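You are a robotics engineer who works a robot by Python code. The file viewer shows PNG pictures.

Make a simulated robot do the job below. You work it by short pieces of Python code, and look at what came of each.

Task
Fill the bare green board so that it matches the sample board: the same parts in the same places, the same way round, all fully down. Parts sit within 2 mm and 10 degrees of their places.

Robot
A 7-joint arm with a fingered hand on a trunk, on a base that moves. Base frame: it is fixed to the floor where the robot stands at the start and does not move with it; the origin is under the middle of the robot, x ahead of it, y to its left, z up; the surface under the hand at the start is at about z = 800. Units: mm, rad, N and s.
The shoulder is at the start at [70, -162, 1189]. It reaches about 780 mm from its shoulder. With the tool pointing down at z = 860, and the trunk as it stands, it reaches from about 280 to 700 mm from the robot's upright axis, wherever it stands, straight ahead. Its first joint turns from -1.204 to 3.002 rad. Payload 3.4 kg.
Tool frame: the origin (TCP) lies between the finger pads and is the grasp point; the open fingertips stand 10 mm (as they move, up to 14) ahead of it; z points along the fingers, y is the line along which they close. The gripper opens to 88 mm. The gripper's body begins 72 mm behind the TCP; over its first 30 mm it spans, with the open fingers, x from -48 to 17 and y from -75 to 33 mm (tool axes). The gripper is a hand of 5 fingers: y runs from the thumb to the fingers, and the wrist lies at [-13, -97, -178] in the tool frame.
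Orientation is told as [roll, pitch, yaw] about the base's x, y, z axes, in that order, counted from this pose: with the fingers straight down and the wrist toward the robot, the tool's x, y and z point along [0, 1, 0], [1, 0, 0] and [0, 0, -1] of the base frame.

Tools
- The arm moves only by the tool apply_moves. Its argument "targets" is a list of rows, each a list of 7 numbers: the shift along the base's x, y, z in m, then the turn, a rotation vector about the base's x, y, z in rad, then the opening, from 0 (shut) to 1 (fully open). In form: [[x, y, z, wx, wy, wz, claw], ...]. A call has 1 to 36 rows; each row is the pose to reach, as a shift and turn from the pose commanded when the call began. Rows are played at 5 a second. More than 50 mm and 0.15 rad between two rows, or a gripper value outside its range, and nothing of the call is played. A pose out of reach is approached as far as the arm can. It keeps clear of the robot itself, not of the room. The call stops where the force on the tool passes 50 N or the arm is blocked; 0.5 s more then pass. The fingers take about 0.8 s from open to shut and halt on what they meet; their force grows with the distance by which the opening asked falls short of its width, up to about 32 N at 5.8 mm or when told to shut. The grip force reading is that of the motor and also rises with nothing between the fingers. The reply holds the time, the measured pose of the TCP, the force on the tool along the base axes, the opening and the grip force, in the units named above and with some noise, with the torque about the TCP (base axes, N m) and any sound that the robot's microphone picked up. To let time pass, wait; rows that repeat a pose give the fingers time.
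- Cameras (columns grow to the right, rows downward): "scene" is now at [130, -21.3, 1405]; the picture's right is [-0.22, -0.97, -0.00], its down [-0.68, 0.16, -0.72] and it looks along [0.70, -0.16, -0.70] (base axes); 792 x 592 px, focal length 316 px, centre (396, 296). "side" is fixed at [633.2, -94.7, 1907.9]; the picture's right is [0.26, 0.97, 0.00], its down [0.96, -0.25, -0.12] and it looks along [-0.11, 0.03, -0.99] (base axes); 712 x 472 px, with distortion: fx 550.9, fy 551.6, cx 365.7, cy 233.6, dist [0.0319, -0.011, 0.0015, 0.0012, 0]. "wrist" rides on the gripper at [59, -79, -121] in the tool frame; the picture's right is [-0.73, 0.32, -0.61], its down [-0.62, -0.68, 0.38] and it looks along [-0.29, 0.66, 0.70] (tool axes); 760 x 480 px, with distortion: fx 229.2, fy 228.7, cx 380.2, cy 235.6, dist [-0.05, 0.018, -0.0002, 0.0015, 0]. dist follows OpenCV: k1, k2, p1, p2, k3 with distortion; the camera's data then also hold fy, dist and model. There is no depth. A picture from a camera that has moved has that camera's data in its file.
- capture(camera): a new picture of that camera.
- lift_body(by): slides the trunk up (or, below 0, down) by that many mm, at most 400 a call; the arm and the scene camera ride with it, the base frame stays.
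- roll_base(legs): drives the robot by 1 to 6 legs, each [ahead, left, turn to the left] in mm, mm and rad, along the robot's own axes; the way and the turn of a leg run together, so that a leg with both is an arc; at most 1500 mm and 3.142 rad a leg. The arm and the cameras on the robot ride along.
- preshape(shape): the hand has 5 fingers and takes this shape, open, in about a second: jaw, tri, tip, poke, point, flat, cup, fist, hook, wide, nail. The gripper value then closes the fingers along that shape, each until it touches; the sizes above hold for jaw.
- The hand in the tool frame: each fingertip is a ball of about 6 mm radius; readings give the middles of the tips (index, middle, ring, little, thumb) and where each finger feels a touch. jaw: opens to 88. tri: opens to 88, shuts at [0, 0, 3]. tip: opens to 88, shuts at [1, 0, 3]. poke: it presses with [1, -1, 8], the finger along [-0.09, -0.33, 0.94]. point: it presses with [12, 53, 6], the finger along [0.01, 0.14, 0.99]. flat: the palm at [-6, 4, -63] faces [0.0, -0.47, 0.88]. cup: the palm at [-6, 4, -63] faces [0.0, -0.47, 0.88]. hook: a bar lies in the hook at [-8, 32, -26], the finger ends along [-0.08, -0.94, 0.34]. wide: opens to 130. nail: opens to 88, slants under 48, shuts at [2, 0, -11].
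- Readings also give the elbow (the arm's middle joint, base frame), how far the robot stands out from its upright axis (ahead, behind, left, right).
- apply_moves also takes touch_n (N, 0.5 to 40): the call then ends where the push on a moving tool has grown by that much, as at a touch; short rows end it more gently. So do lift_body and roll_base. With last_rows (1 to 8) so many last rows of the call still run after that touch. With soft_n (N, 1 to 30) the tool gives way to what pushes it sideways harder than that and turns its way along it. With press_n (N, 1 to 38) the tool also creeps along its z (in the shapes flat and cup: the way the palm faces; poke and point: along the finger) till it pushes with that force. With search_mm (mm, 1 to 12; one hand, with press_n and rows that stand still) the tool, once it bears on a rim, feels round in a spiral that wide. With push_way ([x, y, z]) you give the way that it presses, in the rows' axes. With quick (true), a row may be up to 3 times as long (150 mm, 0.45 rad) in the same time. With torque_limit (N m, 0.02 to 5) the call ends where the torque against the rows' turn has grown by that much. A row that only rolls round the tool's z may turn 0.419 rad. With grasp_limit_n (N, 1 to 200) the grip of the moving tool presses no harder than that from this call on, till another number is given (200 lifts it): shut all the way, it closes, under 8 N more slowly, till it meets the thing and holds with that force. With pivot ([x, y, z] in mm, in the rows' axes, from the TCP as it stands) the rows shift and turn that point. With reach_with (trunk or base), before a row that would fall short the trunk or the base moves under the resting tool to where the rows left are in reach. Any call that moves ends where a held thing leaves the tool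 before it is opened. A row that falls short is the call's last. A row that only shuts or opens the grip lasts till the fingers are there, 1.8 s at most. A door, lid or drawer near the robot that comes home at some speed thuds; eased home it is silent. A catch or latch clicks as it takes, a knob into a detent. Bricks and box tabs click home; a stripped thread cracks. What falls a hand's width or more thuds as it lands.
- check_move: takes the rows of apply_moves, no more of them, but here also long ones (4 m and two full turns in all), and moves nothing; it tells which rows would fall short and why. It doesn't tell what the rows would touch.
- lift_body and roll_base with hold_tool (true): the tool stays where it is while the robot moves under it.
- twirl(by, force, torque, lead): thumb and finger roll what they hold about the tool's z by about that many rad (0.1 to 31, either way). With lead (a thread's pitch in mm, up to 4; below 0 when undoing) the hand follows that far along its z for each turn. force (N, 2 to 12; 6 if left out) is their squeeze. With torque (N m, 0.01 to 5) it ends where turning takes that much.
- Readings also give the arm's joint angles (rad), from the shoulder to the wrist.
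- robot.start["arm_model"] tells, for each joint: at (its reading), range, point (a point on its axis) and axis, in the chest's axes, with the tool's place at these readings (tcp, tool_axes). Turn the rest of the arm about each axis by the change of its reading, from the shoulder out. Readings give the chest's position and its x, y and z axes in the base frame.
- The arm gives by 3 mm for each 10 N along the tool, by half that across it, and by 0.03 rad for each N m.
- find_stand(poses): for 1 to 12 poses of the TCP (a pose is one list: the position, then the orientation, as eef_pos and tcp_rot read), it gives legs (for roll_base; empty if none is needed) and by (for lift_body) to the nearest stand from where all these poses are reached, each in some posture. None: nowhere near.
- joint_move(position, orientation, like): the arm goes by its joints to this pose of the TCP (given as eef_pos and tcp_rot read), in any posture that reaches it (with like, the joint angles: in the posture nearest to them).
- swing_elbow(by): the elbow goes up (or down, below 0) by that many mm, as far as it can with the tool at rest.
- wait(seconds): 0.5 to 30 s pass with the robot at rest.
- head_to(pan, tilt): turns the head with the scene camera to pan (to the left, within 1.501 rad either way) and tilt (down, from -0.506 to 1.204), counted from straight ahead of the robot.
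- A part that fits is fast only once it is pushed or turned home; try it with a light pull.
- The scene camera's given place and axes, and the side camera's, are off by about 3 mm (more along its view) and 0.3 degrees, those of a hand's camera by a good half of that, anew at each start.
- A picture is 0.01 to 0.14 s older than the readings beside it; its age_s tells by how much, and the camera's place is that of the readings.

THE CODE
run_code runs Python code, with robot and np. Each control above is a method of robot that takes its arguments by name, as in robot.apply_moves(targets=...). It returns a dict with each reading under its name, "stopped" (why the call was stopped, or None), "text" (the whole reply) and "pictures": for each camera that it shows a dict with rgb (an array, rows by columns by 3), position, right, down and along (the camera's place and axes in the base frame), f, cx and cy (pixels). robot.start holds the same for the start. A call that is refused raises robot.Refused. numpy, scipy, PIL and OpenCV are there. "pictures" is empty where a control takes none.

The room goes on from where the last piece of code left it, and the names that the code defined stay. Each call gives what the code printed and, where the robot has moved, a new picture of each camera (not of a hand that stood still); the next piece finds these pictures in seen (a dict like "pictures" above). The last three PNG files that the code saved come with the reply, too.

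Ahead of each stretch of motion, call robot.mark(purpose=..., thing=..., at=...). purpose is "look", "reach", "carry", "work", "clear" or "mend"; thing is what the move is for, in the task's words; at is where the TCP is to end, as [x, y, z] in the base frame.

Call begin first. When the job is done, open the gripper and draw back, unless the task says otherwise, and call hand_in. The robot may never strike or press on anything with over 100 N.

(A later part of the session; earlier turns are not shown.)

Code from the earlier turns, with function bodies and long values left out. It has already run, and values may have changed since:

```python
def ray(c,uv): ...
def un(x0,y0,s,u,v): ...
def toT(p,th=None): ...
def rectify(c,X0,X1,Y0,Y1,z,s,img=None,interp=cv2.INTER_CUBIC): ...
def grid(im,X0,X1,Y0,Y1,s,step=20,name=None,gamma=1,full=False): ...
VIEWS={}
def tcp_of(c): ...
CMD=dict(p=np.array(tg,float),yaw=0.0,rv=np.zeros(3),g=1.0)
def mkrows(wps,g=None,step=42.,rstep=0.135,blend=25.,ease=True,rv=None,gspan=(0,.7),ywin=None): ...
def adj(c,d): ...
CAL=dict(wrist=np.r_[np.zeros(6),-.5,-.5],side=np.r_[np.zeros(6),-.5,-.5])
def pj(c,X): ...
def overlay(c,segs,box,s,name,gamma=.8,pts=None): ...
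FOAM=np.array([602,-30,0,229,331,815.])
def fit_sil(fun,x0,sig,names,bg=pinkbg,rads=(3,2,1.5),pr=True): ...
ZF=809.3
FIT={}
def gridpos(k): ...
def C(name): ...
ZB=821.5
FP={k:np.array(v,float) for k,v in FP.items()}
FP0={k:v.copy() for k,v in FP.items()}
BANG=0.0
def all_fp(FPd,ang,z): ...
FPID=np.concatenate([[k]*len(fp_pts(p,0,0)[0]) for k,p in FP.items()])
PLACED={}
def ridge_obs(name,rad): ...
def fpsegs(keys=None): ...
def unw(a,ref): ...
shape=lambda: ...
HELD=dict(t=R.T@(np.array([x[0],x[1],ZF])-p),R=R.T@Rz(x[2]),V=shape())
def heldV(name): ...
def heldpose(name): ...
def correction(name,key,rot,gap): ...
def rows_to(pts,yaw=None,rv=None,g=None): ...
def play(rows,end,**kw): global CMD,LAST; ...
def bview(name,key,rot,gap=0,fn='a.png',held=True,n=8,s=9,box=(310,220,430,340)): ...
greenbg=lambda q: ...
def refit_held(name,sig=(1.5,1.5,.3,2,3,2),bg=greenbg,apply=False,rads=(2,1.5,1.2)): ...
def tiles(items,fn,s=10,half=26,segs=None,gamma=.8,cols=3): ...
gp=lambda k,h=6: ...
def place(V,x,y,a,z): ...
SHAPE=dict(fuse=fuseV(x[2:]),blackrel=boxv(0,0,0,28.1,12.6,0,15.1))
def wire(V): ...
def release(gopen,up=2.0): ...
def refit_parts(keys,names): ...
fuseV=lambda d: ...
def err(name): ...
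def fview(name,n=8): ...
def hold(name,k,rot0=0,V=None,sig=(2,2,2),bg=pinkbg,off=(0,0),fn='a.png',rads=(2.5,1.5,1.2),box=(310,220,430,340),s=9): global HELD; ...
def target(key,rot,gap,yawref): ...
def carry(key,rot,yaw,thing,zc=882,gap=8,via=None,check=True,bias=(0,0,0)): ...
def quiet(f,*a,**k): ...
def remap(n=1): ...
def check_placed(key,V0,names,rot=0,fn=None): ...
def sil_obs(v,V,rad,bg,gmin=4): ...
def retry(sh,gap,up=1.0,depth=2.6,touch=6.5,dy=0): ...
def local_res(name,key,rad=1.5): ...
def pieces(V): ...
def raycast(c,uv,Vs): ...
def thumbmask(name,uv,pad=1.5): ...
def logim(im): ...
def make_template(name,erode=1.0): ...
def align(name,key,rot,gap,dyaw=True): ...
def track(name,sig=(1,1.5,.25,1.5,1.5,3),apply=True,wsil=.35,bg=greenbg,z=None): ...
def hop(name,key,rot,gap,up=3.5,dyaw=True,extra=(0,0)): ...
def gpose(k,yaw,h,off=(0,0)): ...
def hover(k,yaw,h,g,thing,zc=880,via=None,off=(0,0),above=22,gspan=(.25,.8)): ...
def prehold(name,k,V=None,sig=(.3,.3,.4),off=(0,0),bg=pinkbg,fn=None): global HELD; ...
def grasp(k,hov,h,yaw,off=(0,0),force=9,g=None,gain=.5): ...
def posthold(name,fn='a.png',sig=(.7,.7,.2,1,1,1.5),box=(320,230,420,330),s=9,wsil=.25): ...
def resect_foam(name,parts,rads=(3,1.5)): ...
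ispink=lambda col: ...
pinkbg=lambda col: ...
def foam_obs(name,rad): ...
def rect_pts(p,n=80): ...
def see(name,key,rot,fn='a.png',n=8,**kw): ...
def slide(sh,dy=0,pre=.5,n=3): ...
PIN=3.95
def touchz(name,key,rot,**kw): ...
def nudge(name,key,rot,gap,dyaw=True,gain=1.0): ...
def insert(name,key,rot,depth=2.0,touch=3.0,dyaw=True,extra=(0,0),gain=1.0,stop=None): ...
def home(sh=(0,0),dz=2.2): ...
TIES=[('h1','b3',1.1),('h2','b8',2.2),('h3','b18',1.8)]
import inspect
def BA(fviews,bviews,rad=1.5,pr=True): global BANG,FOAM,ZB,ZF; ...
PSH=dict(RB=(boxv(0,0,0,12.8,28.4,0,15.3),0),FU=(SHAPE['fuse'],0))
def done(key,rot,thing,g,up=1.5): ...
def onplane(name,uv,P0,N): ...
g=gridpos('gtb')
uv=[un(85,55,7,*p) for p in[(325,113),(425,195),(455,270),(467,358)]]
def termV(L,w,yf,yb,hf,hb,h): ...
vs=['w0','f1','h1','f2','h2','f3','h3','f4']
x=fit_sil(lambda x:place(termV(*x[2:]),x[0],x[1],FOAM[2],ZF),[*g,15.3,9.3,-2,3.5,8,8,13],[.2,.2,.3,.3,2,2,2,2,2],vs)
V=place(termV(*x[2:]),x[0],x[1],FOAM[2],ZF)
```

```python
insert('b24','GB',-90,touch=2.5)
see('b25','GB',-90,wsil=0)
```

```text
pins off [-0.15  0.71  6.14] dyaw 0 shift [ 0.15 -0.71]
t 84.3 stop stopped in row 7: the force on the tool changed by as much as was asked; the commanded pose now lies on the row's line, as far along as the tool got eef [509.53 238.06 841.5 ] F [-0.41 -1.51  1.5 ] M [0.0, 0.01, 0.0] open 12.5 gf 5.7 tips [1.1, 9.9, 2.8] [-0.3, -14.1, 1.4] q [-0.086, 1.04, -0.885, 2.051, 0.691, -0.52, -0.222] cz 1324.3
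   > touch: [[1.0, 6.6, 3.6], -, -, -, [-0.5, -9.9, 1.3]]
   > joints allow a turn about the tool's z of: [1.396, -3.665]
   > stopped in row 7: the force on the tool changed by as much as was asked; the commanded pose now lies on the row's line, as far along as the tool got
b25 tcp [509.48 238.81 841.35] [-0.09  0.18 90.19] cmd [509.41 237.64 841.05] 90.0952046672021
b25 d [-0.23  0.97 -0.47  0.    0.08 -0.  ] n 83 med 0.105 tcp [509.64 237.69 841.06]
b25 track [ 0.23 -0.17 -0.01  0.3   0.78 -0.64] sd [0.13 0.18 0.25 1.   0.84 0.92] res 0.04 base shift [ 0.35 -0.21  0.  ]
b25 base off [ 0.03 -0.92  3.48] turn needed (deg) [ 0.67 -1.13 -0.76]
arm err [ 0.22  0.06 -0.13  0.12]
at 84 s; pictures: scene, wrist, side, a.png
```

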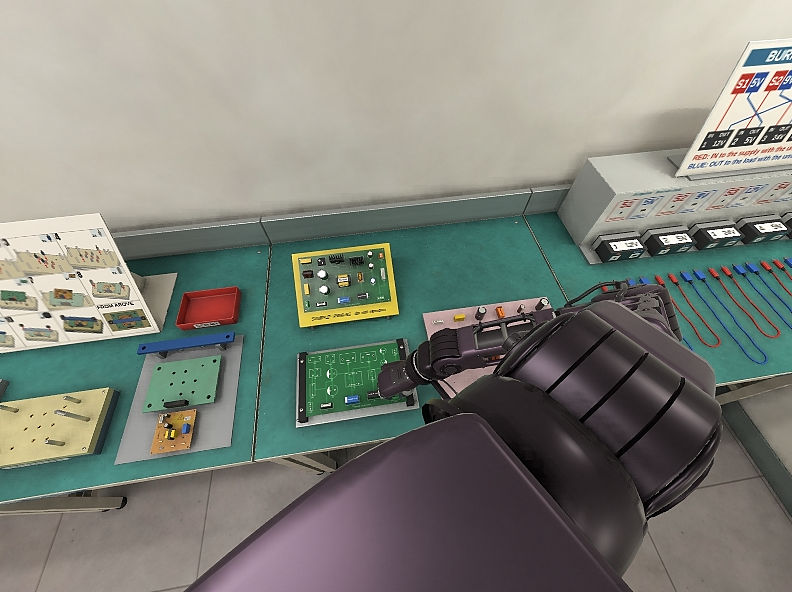

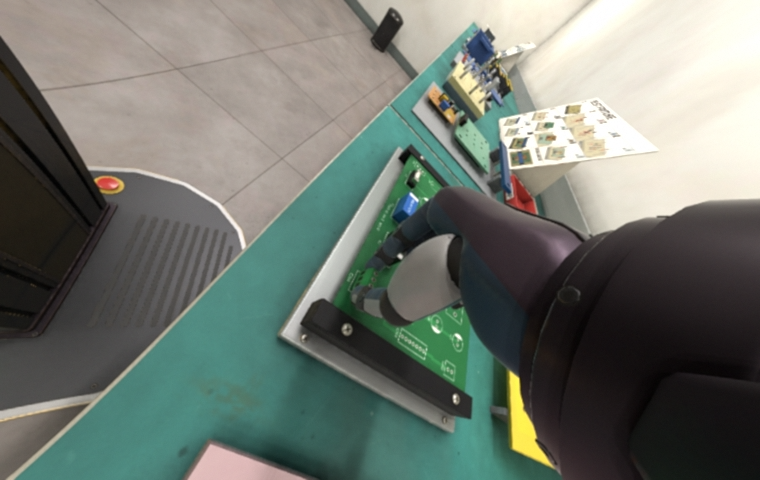

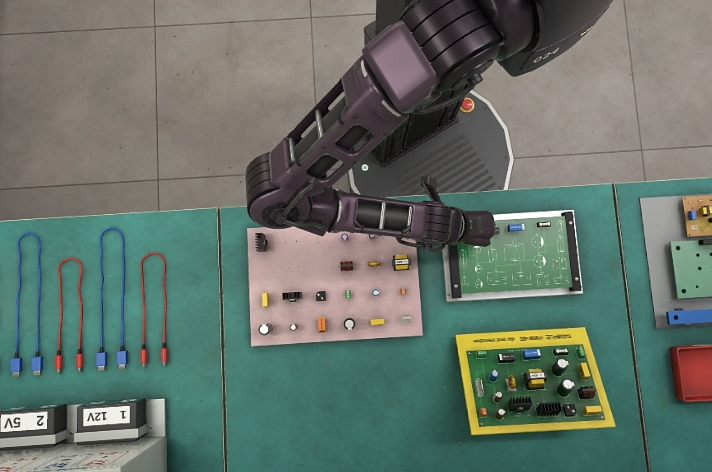

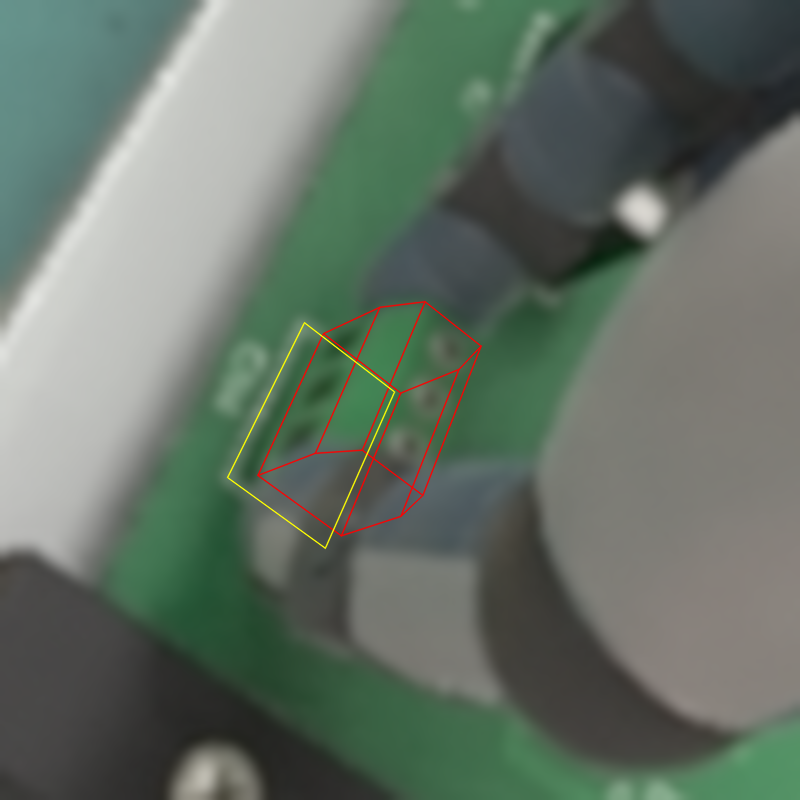

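```python
def sweep(sh,touch=3.5,pre=.4,total=5.8,n=3,dy=0):
    a=toT(CMD['p']);sh=np.array(sh,float);P=[a+[*(sh*f),-pre*f] for f in np.linspace(0,1,n+1)[1:]]
    P+=[a+[*sh,-z] for z in np.r_[np.arange(pre+.6,total,1.1),total]]
    return play(*rows_to(P,yaw=CMD['yaw']+dy),touch_n=touch)
sweep((-.1,1.3))
see('b26','GB',-90,wsil=0)
```

```text
t 87.0 stop stopped in row 9: the force on the tool changed by as much as was asked; the commanded pose now lies on the row's line, as far along as the tool got eef [508.92 241.1  836.7 ] F [ 0.69 -0.88  2.8 ] M [-0.01, -0.01, 0.0] open 9.8 gf 5.9 tips [0.8, 10.1, 3.8] [-0.3, -14.1, 1.4] q [-0.08, 1.026, -0.892, 2.035, 0.693, -0.518, -0.229] cz 1324.3
   > touch: [[1.1, 5.5, 4.5], -, -, -, [0.2, -10.0, 1.9]]
   > joints allow a turn about the tool's z of: [1.396, -3.665]
   > stopped in row 9: the force on the tool changed by as much as was asked; the commanded pose now lies on the row's line, as far along as the tool got
b26 tcp [510.42 239.85 836.94] [-0.11  0.13 90.23] cmd [509.31 238.94 835.86] 90.0952046672021
b26 d [-0.45 -0.57 -0.16 -0.03 -0.04 -0.16] n 77 med 0.087 tcp [509.64 240.07 837.03]
b26 track [ 0.26 -0.64  0.02  1.24 -0.18 -0.9 ] sd [0.13 0.19 0.24 1.08 0.86 0.99] res 0.048 base shift [ 0.23 -0.82  0.01]
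b26 base off [ 0.15  0.89 -0.56] turn needed (deg) [ 1.42 -0.19 -0.92]
arm err [0.32 1.13 0.1  0.03]
at 87 s; pictures: scene, wrist, side, a.png
```

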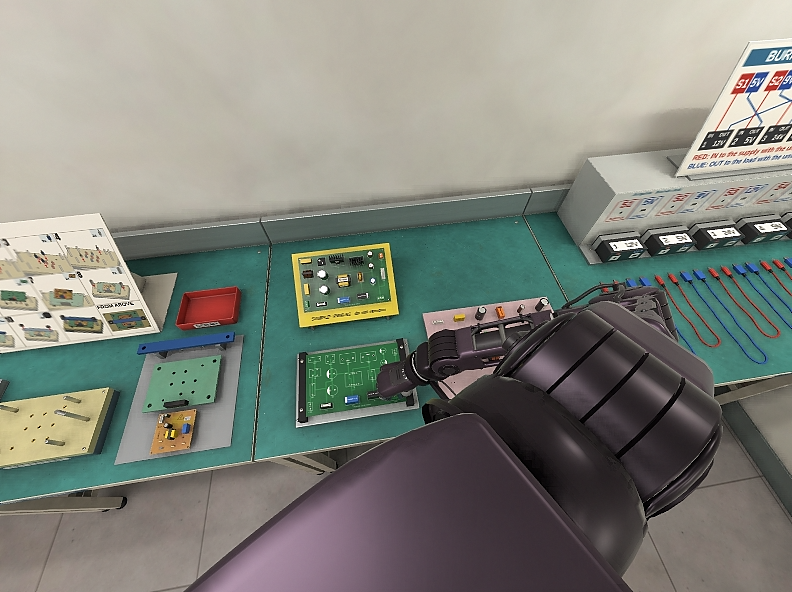

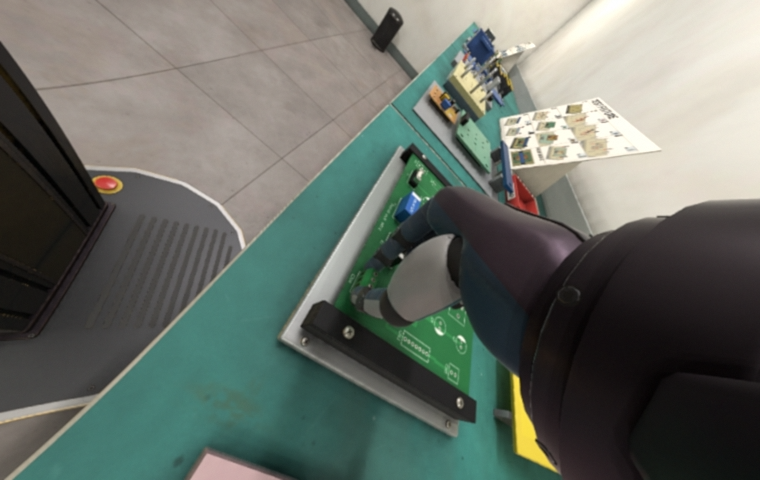

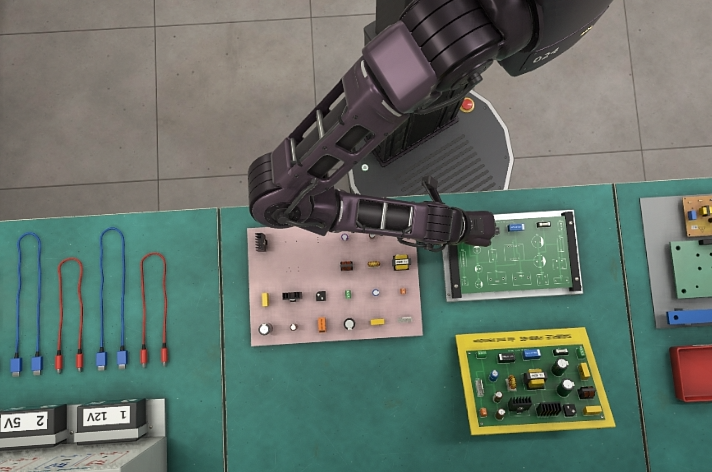

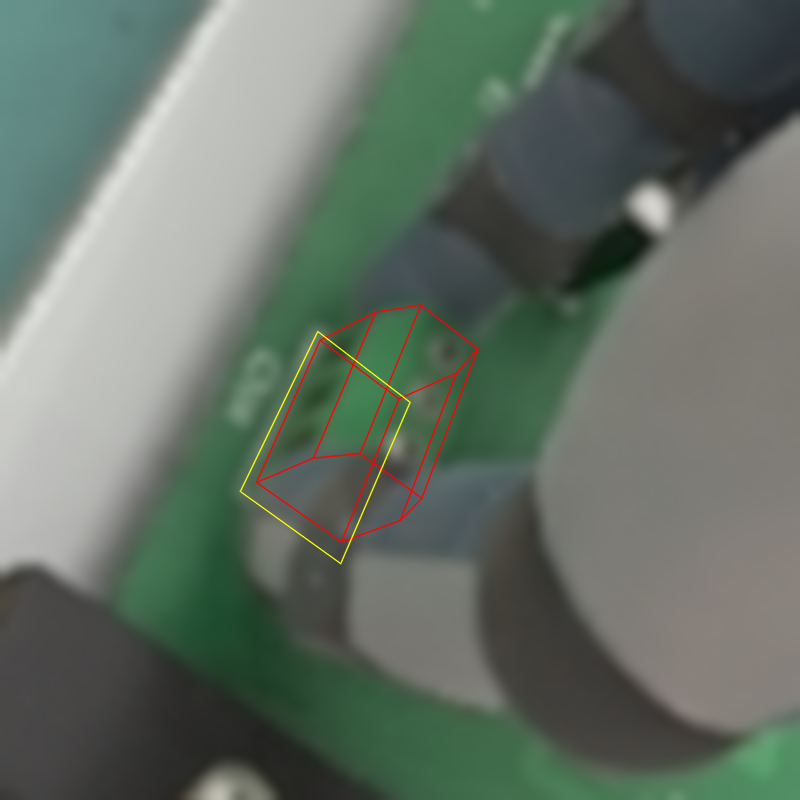

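```python
TIES.append(('h4','b25',1.5))
done('GB',-90,'green terminal',.24,up=.5)
if hover('gta',180,14.0,.26,'second green terminal',zc=876):
    fview('f5');prehold('f5','gta',sig=(.5,.5,.5),fn='a.png')
```

```text
t 88.6 stop None eef [508.83 240.57 836.9 ] F [0.22 0.45 0.3 ] M [0.03, 0.0, 0.01] open 23.3 gf 0.1 tips [-0.3, 16.8, 3.0] [-0.2, -16.8, 1.6] q [-0.082, 1.028, -0.89, 2.039, 0.691, -0.518, -0.227] cz 1324.3
   > joints allow a turn about the tool's z of: [1.396, -3.665]
15 every row is in reach
t 92.0 stop None eef [629.67  -4.91 849.  ] F [-0.31  0.55  0.6 ] M [0.06, 0.04, 0.0] open 23.8 gf 0.1 tips [-0.3, 16.8, 3.0] [0.3, -18.1, 2.4] q [0.55, 1.208, -1.306, 1.281, 1.763, -1.382, -2.731] cz 1323.5
   > joints allow a turn about the tool's z of: [1.571, -0.873]
f5 tcp [631.67  -2.29 848.87] [  -0.24   -0.31 -179.63] cmd [629.41  -5.14 846.5 ] 180.17095386399808
f5 d [-0.31 -0.41 -0.15 -0.12 -0.04  0.09] tcp [631.3   -2.87 849.11] edges [10, 35, 36, 18] board 3 sd z 0.06
    f5:71/0.29
off grid [-0.04 -0.15  0.39]
at 92 s; pictures: scene, wrist, side, a.png
```

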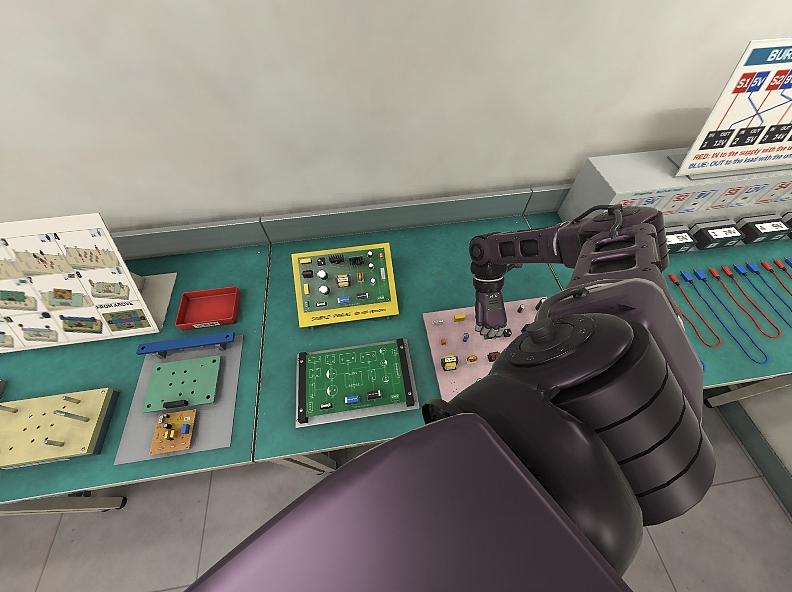

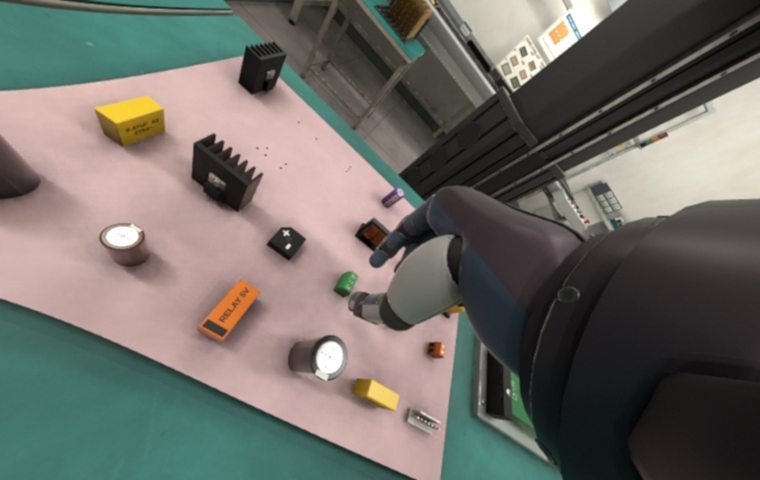

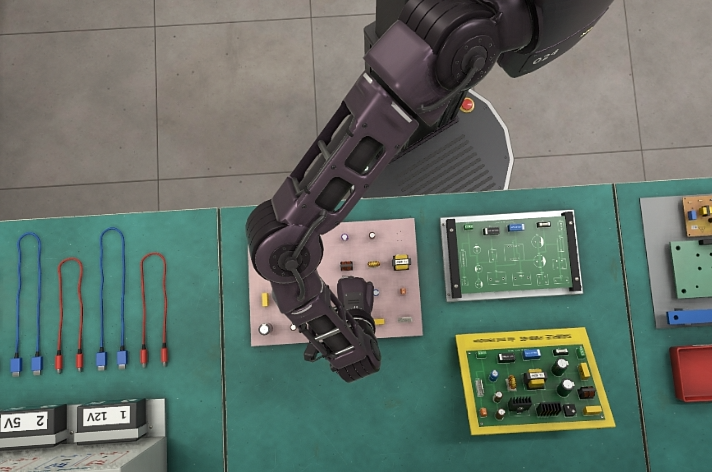

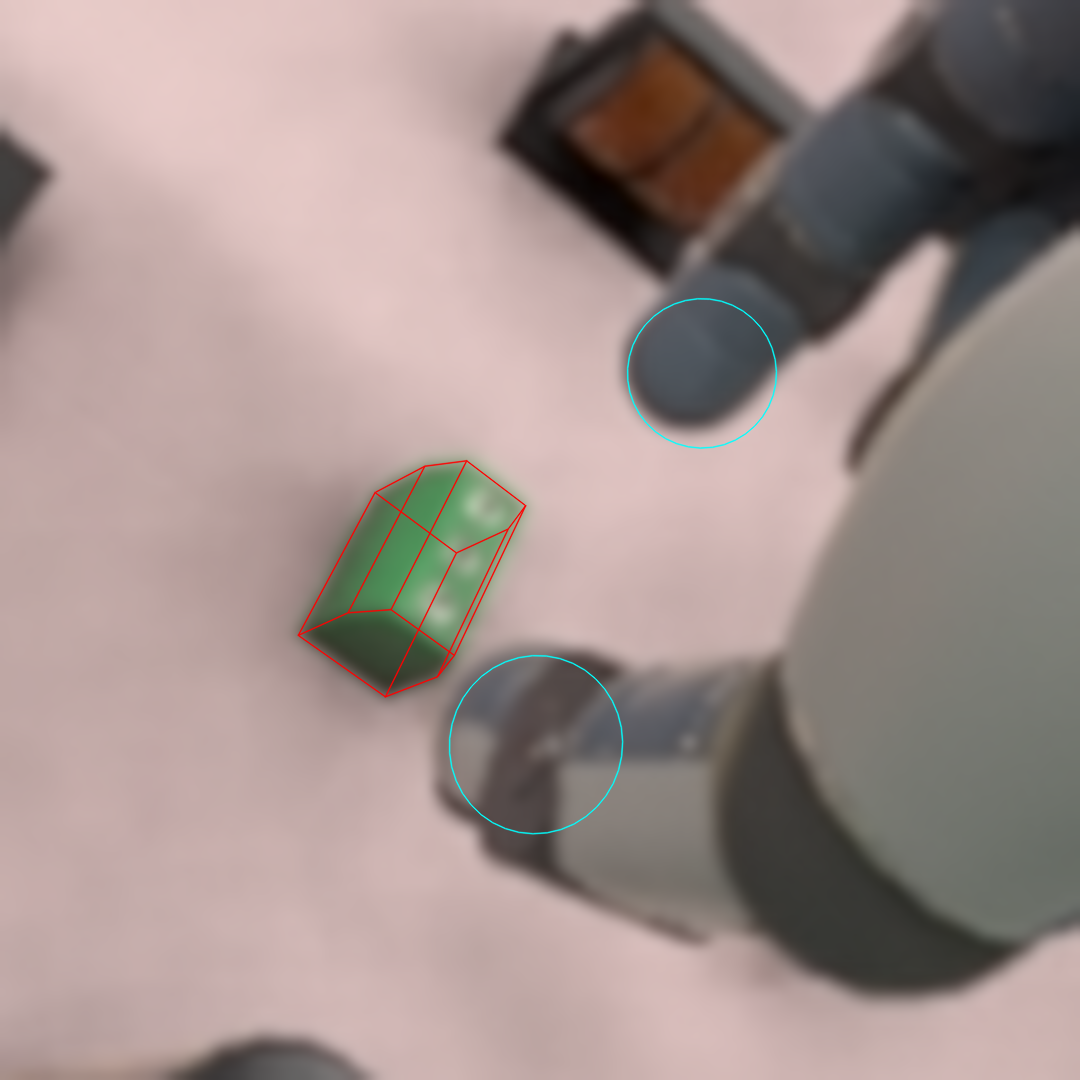

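```python
def grasp(k,hov,h,yaw,off=(0,0),force=9,g=None,gain=.5):
    T=gpose(k,yaw,h,off);T[:2]+=HELD['world'][:2]-gridpos(k)-off;e=err(hov);a=T-gain*e;print('hover err',e)
    rows,end=mkrows([a],g,step=9,gspan=(0,.5));rows+=[rows[-1][:6]+[0.]]*2;end['g']=0.
    t=robot.check_move(targets=rows)['text'].split('\n')[0]
    if 'every row' not in t:print(t);return None
    return play(rows,end,grasp_limit_n=force)
if grasp('gta','f5',14.0,180,force=5.5,g=.24,gain=.4):
    fview('h5');posthold('h5')
```

```text
hover err [1.89 2.27 2.62 0.32]
t 94.5 stop None eef [627.67  -4.09 822.6 ] F [-0.1   0.49  0.3 ] M [-0.01, 0.01, -0.01] open 8.4 gf 5.8 tips [0.9, 11.4, 4.0] [0.6, -13.2, 2.8] q [0.52, 1.14, -1.307, 1.178, 1.754, -1.353, -2.777] cz 1323.5
   > mean force: [-0.27, -0.22, 0.04]
   > touch: [[1.5, 7.9, 4.1], -, -, -, [0.6, -8.2, 2.5]]
   > joints allow a turn about the tool's z of: [3.142, -0.698]
h5 tcp [627.46  -3.27 822.44] [  -0.25   -0.13 -179.64] cmd [628.62  -6.2  823.45] 180.04324877714922
h5 d [ 0.06  0.62 -1.01 -0.04  0.15 -0.05] tcp [628.6   -3.51 822.71] edges [10, 35, 37, 13] board 0 sd z 0.07
h5 track [ 0.09  0.2  -0.01  0.12  0.27 -0.21] sd [0.14 0.19 0.19 0.84 0.79 0.87] res 0.045 base shift [ 0.13  0.17 -0.02]
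in tool [ 2.24  0.59 12.2 ]
at 95 s; pictures: scene, wrist, side, a.png
```

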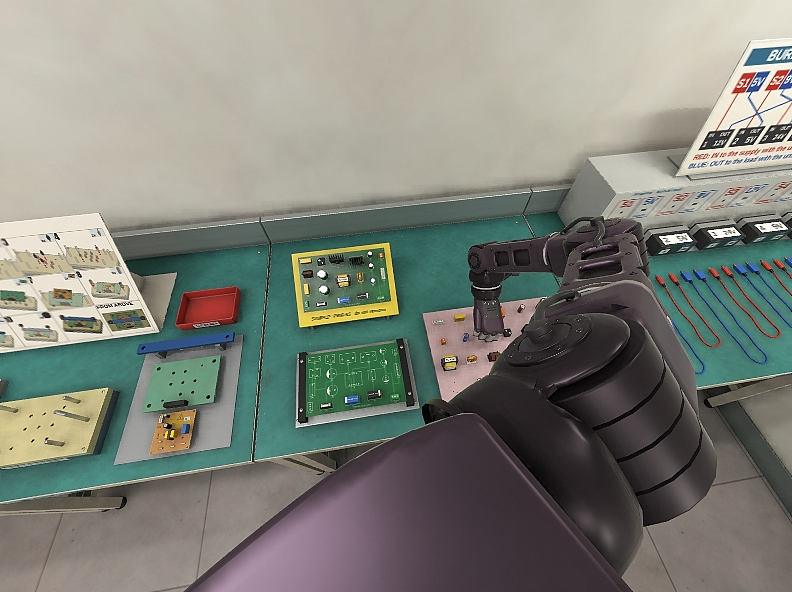

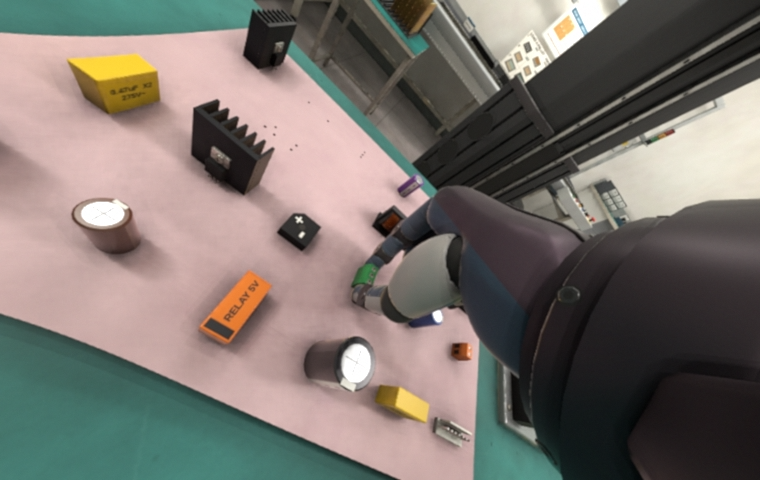

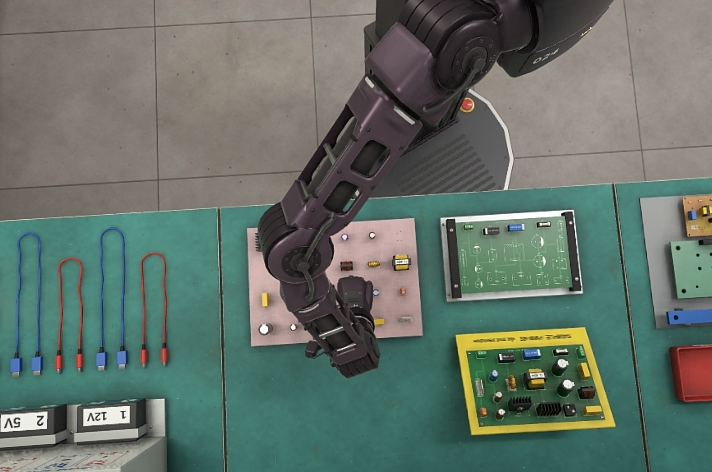

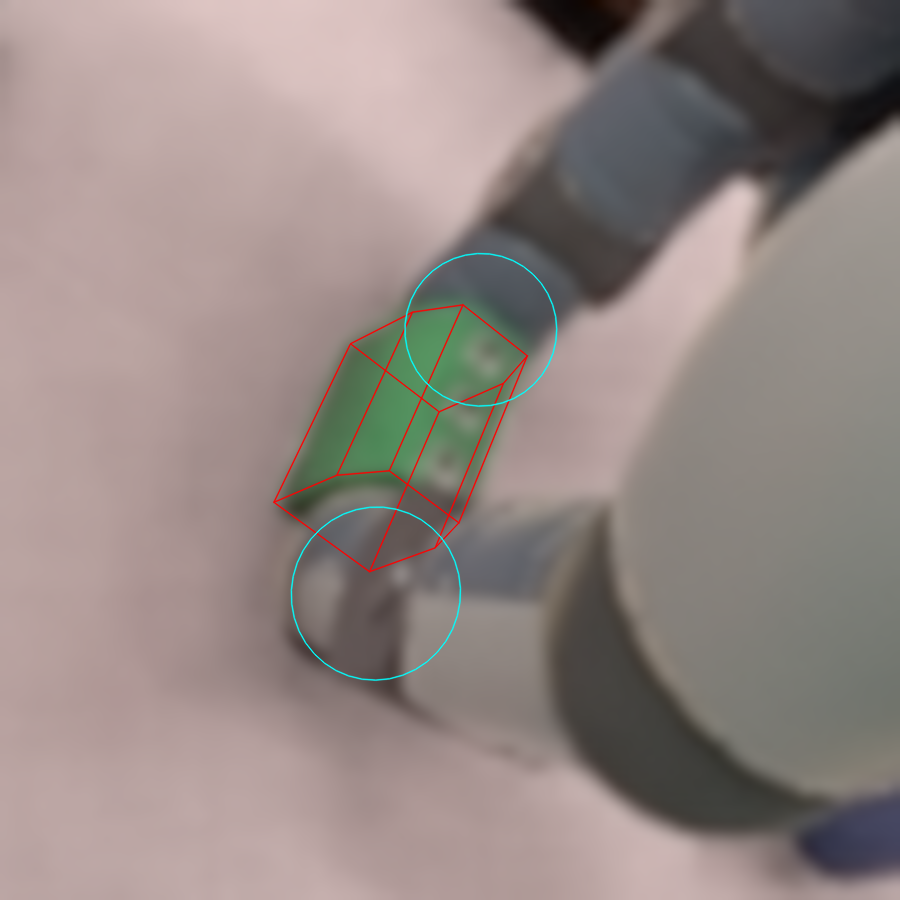

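```python
if carry('GA',0,180,'second green terminal',gap=6.8,zc=872):
    see('b27','GA',0,wsil=0)
```

```text
17 every row is in reach
t 98.5 stop None eef [518.31 424.8  841.3 ] F [-0.51 -0.51 -0.3 ] M [-0.01, -0.05, -0.01] open 8.1 gf 5.1 tips [0.9, 11.4, 4.0] [1.1, -12.0, 3.0] q [0.951, 0.286, -1.695, 1.244, 1.763, -1.194, -1.819] cz 1323.7
   > touch: [[1.6, 7.5, 3.9], -, -, -, [1.4, -7.5, 2.9]]
   > joints allow a turn about the tool's z of: [3.142, -2.094]
b27 tcp [518.78 424.03 841.48] [  -0.23   -0.1  -179.96] cmd [519.26 423.85 842.99] 179.77027990486494
b27 d [ 0.82  0.86 -0.34  0.09 -0.05  0.01] n 240 med 0.207 tcp [519.47 425.3  841.9 ]
b27 track [-0.06 -0.27  0.01 -0.33 -0.89  1.55] sd [0.21 0.25 0.25 1.3  1.26 1.56] res 0.047 base shift [-0.19 -0.17  0.04]
b27 base off [0.37 1.71 5.65] turn needed (deg) [-0.82 -0.21  1.35]
arm err [ 0.21  1.46 -1.09  0.2 ]
at 98 s; pictures: scene, wrist, side, a.png
```

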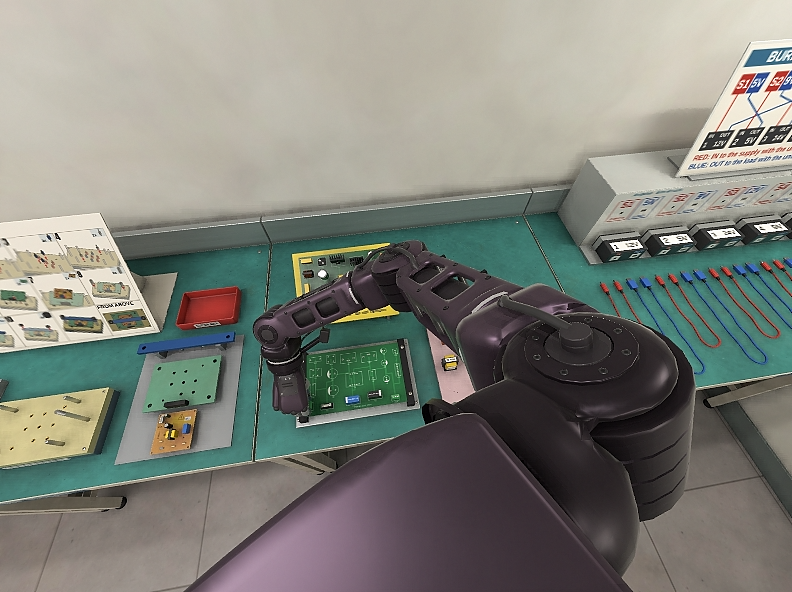

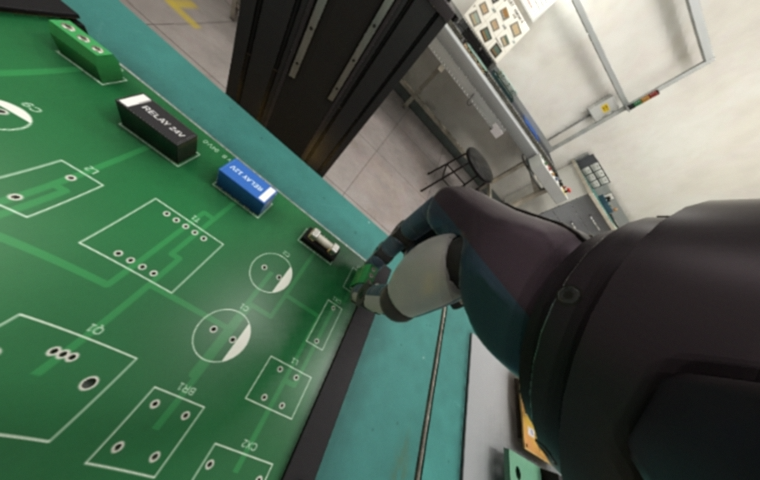

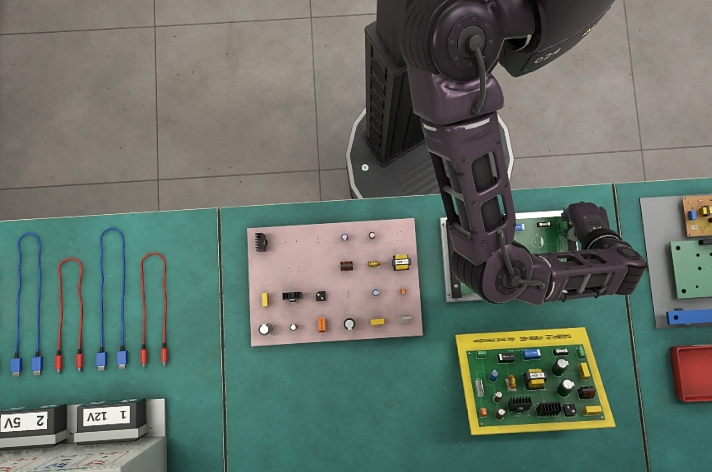

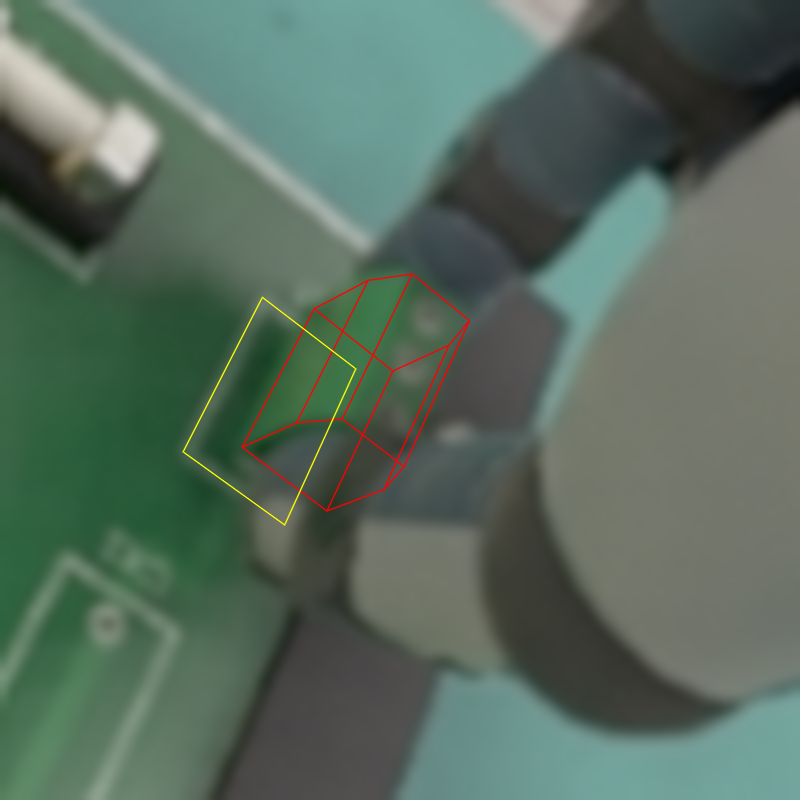

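```python
src=inspect.getsource(BA) if False else None
import types
FPSIG={k:np.r_[4,4,np.full(len(v)-2,4.)] for k,v in FP.items()}
for k,sz_ in dict(GA=(17.25,11.3),GB=(11.3,17.25),RB=(14.45,30.5),RK=(14.45,30.5),X1=(11.3,27.3),X2=(27.3,11.3),FU=(11.3,27.3),HS1=(23.3,35.3),HS2=(23.3,35.3),CA=(14.2,),CB=(14.2,),CC=(14.2,)).items():
    FP0[k][2:]=sz_;FP[k][2:]=sz_;FPSIG[k][2:]=.04
def BA(fviews,bviews,rad=1.5,pr=True):
    global FOAM,ZB,BANG,ZF
    fo={k:foam_obs(k,rad+.5) for k in fviews};bo={k:ridge_obs(k,rad) for k in bviews}
    allv=list(dict.fromkeys(list(fviews)+list(bviews)));vs=[k for k in allv if k!='side'];ks=list(FP);sz=np.cumsum([0]+[len(FP[k]) for k in ks])
    x0=np.r_[CAL['wrist'],CAL['side'],FOAM,ZB,BANG,np.concatenate([FP[k] for k in ks]),np.concatenate([VIEWS[k].get('d',np.zeros(6)) for k in vs])];o=24+sz[-1]
    fp0=np.concatenate([FP0[k] for k in ks]);fps=np.concatenate([FPSIG[k] for k in ks]);ties=[t for t in TIES if t[0] in vs and t[1] in vs]
    def raw(x,k):j=vs.index(k);return adj(VIEWS[k],np.r_[x[o+6*j:o+6*j+6],0,0])
    def cam(x,k):return adj(VIEWS[k],x[8:16]) if k=='side' else adj(raw(x,k),x[:8])
    def tie(x):return np.array([(tcp_of(raw(x,b))[0][2]+.13*F-x[22]-PIN)-(tcp_of(raw(x,h))[0][2]-x[21]) for h,b,F in ties])
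    def res(x,parts_=False):
        XF=rect_pts(x[16:22])[0];XB=all_fp({k:x[24+sz[j]:24+sz[j+1]] for j,k in enumerate(ks)},x[23],x[22])[0];out=[]
        for k in allv:
            c=cam(x,k);e=[]
            if k in fo:i,uv,n=fo[k];e.append(((pj(c,XF[i])-uv)*n).sum(1)/.7)
            if k in bo:i,uv,n=bo[k];e.append(((pj(c,XB[i])-uv)*n).sum(1)/(1. if k=='side' else .35))
            out.append(np.concatenate(e))
        if parts_:return out
        pri=np.r_[(x[:8]-np.r_[np.zeros(6),-.4,-.4])/[1.3,1.3,2,.15,.15,.15,.3,.3],(x[8:16]-np.r_[np.zeros(6),-.4,-.4])/[2,2,4,.3,.3,.3,.3,.3],(x[24:o]-fp0)/fps,x[o:]/np.tile([.7,.7,.7,.08,.08,.08],len(vs))]
        e=np.concatenate(out);return np.r_[np.sign(e)*np.sqrt(np.log1p(e*e)),pri,tie(x)/.2]
    from scipy.sparse import lil_matrix
    outs=res(x0,True);N=sum(map(len,outs));M=N+16+sz[-1]+6*len(vs);sp=lil_matrix((M+len(ties),len(x0)),dtype=int);a=0
    for k,e in zip(allv,outs):
        sp[a:a+len(e),:24]=1
        if k!='side':j=vs.index(k);sp[a:a+len(e),o+6*j:o+6*j+6]=1
        if k in bo:
            b=a+(len(fo[k][0]) if k in fo else 0)
            for m,ii in enumerate(bo[k][0]):j=ks.index(FPID[ii]);sp[b+m,24+sz[j]:24+sz[j+1]]=1
        a+=len(e)
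    for m,j in enumerate(list(range(16))+list(range(24,len(x0)))):sp[N+m,j]=1
    for m,t in enumerate(ties):
        sp[M+m,21:23]=1
        for k in t[:2]:j=vs.index(k);sp[M+m,o+6*j:o+6*j+6]=1
    from scipy.optimize._numdiff import approx_derivative,group_columns
    sp=sp.tocsr();grp=group_columns(sp);x=x0.copy();t0=tie(x)
    for it in range(8):
        J=approx_derivative(res,x,method='2-point',abs_step=1e-4,sparsity=(sp,grp)).tocsr();e=res(x);Hh=(J.T@J).toarray();dx=-np.linalg.solve(Hh+1e-6*np.eye(len(x)),J.T@e)
        st=1.
        while st>.01 and (res(x+st*dx)**2).sum()>(e**2).sum():st/=2
        x=x+st*dx
        if np.abs(st*dx).max()<.003:break
    CAL['wrist'],CAL['side'],FOAM,ZB,BANG=x[:8],x[8:16],x[16:22],x[22],x[23];ZF=FOAM[5]
    for j,k in enumerate(ks):FP[k]=x[24+sz[j]:24+sz[j+1]]
    for j,k in enumerate(vs):VIEWS[k]['d']=x[o+6*j:o+6*j+6]
    for k,(V,rot) in PSH.items():PLACED[k]=place(V,*FP[k][:2],rot+BANG,ZB)
    for k in FIT:
        V=FIT[k][1];FIT[k]=(FIT[k][0],V+np.r_[gridpos(k)-V[:,:2].mean(0),ZF-V[:,2].min()])
    print('wrist',CAL['wrist'],'foam',FOAM,'ZB',round(ZB,2),'ang',round(BANG,3),'ties',t0,'->',tie(x))
    if pr:print(' | '.join(f"{k}:{len(e)}/{np.median(np.abs(e)):.2f}" for k,e in zip(allv,res(x,True)) if len(e)))
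FP['HD']=np.array([572.35,224.6,29.3,10.5]);FP0['HD']=FP['HD'].copy();FP['BR'][2:]=20.3
FV=['side','w0','w1','w2','f1','h1','f2','h2','f3','h3','f4','h4','f5','h5'];BV=['side','w1','b1','b3','b7','b8','f3','h3','b17','b18','b25','b27']
BA(FV,BV,2.2,False);BA(FV,BV,1.5,False);BA(FV,BV,1.2)
print({k:np.round(v,1).tolist() for k,v in FP.items()})
prehold('f5','gta',sig=(.5,.5,.5));posthold('h5',fn=None);track('b27',wsil=0);correction('b27','GA',0,0);local_res('b27','GA')
overlay(C('b27'),fpsegs()+[(w,(255,255,0)) for k in PLACED for w in wire(PLACED[k])],(0,0,400,480),3.5,'a.png');
grid(rectify(C('b27'),535,640,280,435,ZB,9),535,640,280,435,9,10,name='b.png');
```

```text
wrist [ 0.11  0.27 -0.35  0.08 -0.12  0.06 -0.39 -0.53] foam [600.02 -32.77   0.16 232.6  336.63 810.49] ZB 824.0 ang 0.146 ties [-0.01 -0.04 -0.01 -0.28] -> [ 0.01 -0.07 -0.03 -0.13]
wrist [ 0.12  0.27 -0.36  0.08 -0.12  0.06 -0.39 -0.52] foam [600.01 -32.76   0.16 232.59 336.62 810.51] ZB 824.03 ang 0.15 ties [ 0.01 -0.07 -0.03 -0.13] -> [ 0.01 -0.07 -0.04 -0.12]
wrist [ 0.12  0.26 -0.36  0.08 -0.12  0.06 -0.39 -0.54] foam [600.01 -32.76   0.16 232.58 336.61 810.51] ZB 824.03 ang 0.151 ties [ 0.01 -0.07 -0.04 -0.12] -> [ 0.02 -0.07 -0.03 -0.13]
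side:675/0.16 | w0:267/0.09 | w1:355/0.13 | w2:74/0.06 | f1:200/0.08 | h1:183/0.08 | f2:121/0.08 | h2:106/0.07 | f3:230/0.12 | h3:175/0.15 | f4:108/0.05 | h4:86/0.05 | f5:195/0.08 | h5:160/0.08 | b1:255/0.14 | b3:231/0.17 | b7:171/0.20 | b8:171/0.20 | b17:173/0.16 | b18:178/0.19 | b25:82/0.25 | b27:244/0.11
{'GB': [510.1, 238.2, 11.3, 17.2], 'RK': [521.0, 282.3, 14.5, 30.5], 'RB': [516.8, 330.3, 14.4, 30.5], 'FU': [513.7, 386.3, 11.3, 27.3], 'GA': [518.5, 421.4, 17.3, 11.3], 'TO': [569.0, 282.4, 23.3, 15.3], 'CC': [555.2, 252.4, 14.2], 'CB': [593.1, 252.6, 14.2], 'CA': [623.1, 250.4, 14.2], 'HS2': [613.0, 286.5, 23.3, 35.3], 'HS1': [616.9, 334.6, 23.3, 35.3], 'TR': [564.9, 324.4, 31.4, 37.3], 'X1': [624.7, 410.7, 11.3, 27.3], 'BR': [620.8, 374.7, 20.4, 20.5], 'OT': [617.3, 223.5, 12.5, 11.3], 'HD': [572.2, 224.4, 29.4, 10.6], 'CH': [592.7, 410.6, 19.3, 25.3], 'X2': [554.7, 416.5, 27.3, 11.3], 'BA': [584.8, 372.5, 23.2], 'BB': [546.7, 372.4, 23.2]}
    f5:72/0.28
off grid [-0.04  0.05  0.42]
h5 track [ 0.41 -0.29  0.03  0.07  0.2  -0.45] sd [0.14 0.19 0.19 0.84 0.8  0.89] res 0.045 base shift [ 0.44 -0.31  0.02]
in tool [ 2.27  0.31 12.04]
b27 track [-0.15 -0.23  0.01 -0.45 -1.06  1.69] sd [0.22 0.25 0.25 1.3  1.26 1.56] res 0.045 base shift [-0.3  -0.11  0.05]
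b27 base off [0.34 1.8  5.49] turn needed (deg) [-0.91 -0.3   1.24]
b27 GA [('right', 1, -0.04)]
at 98 s; pictures: a.png, b.png
```

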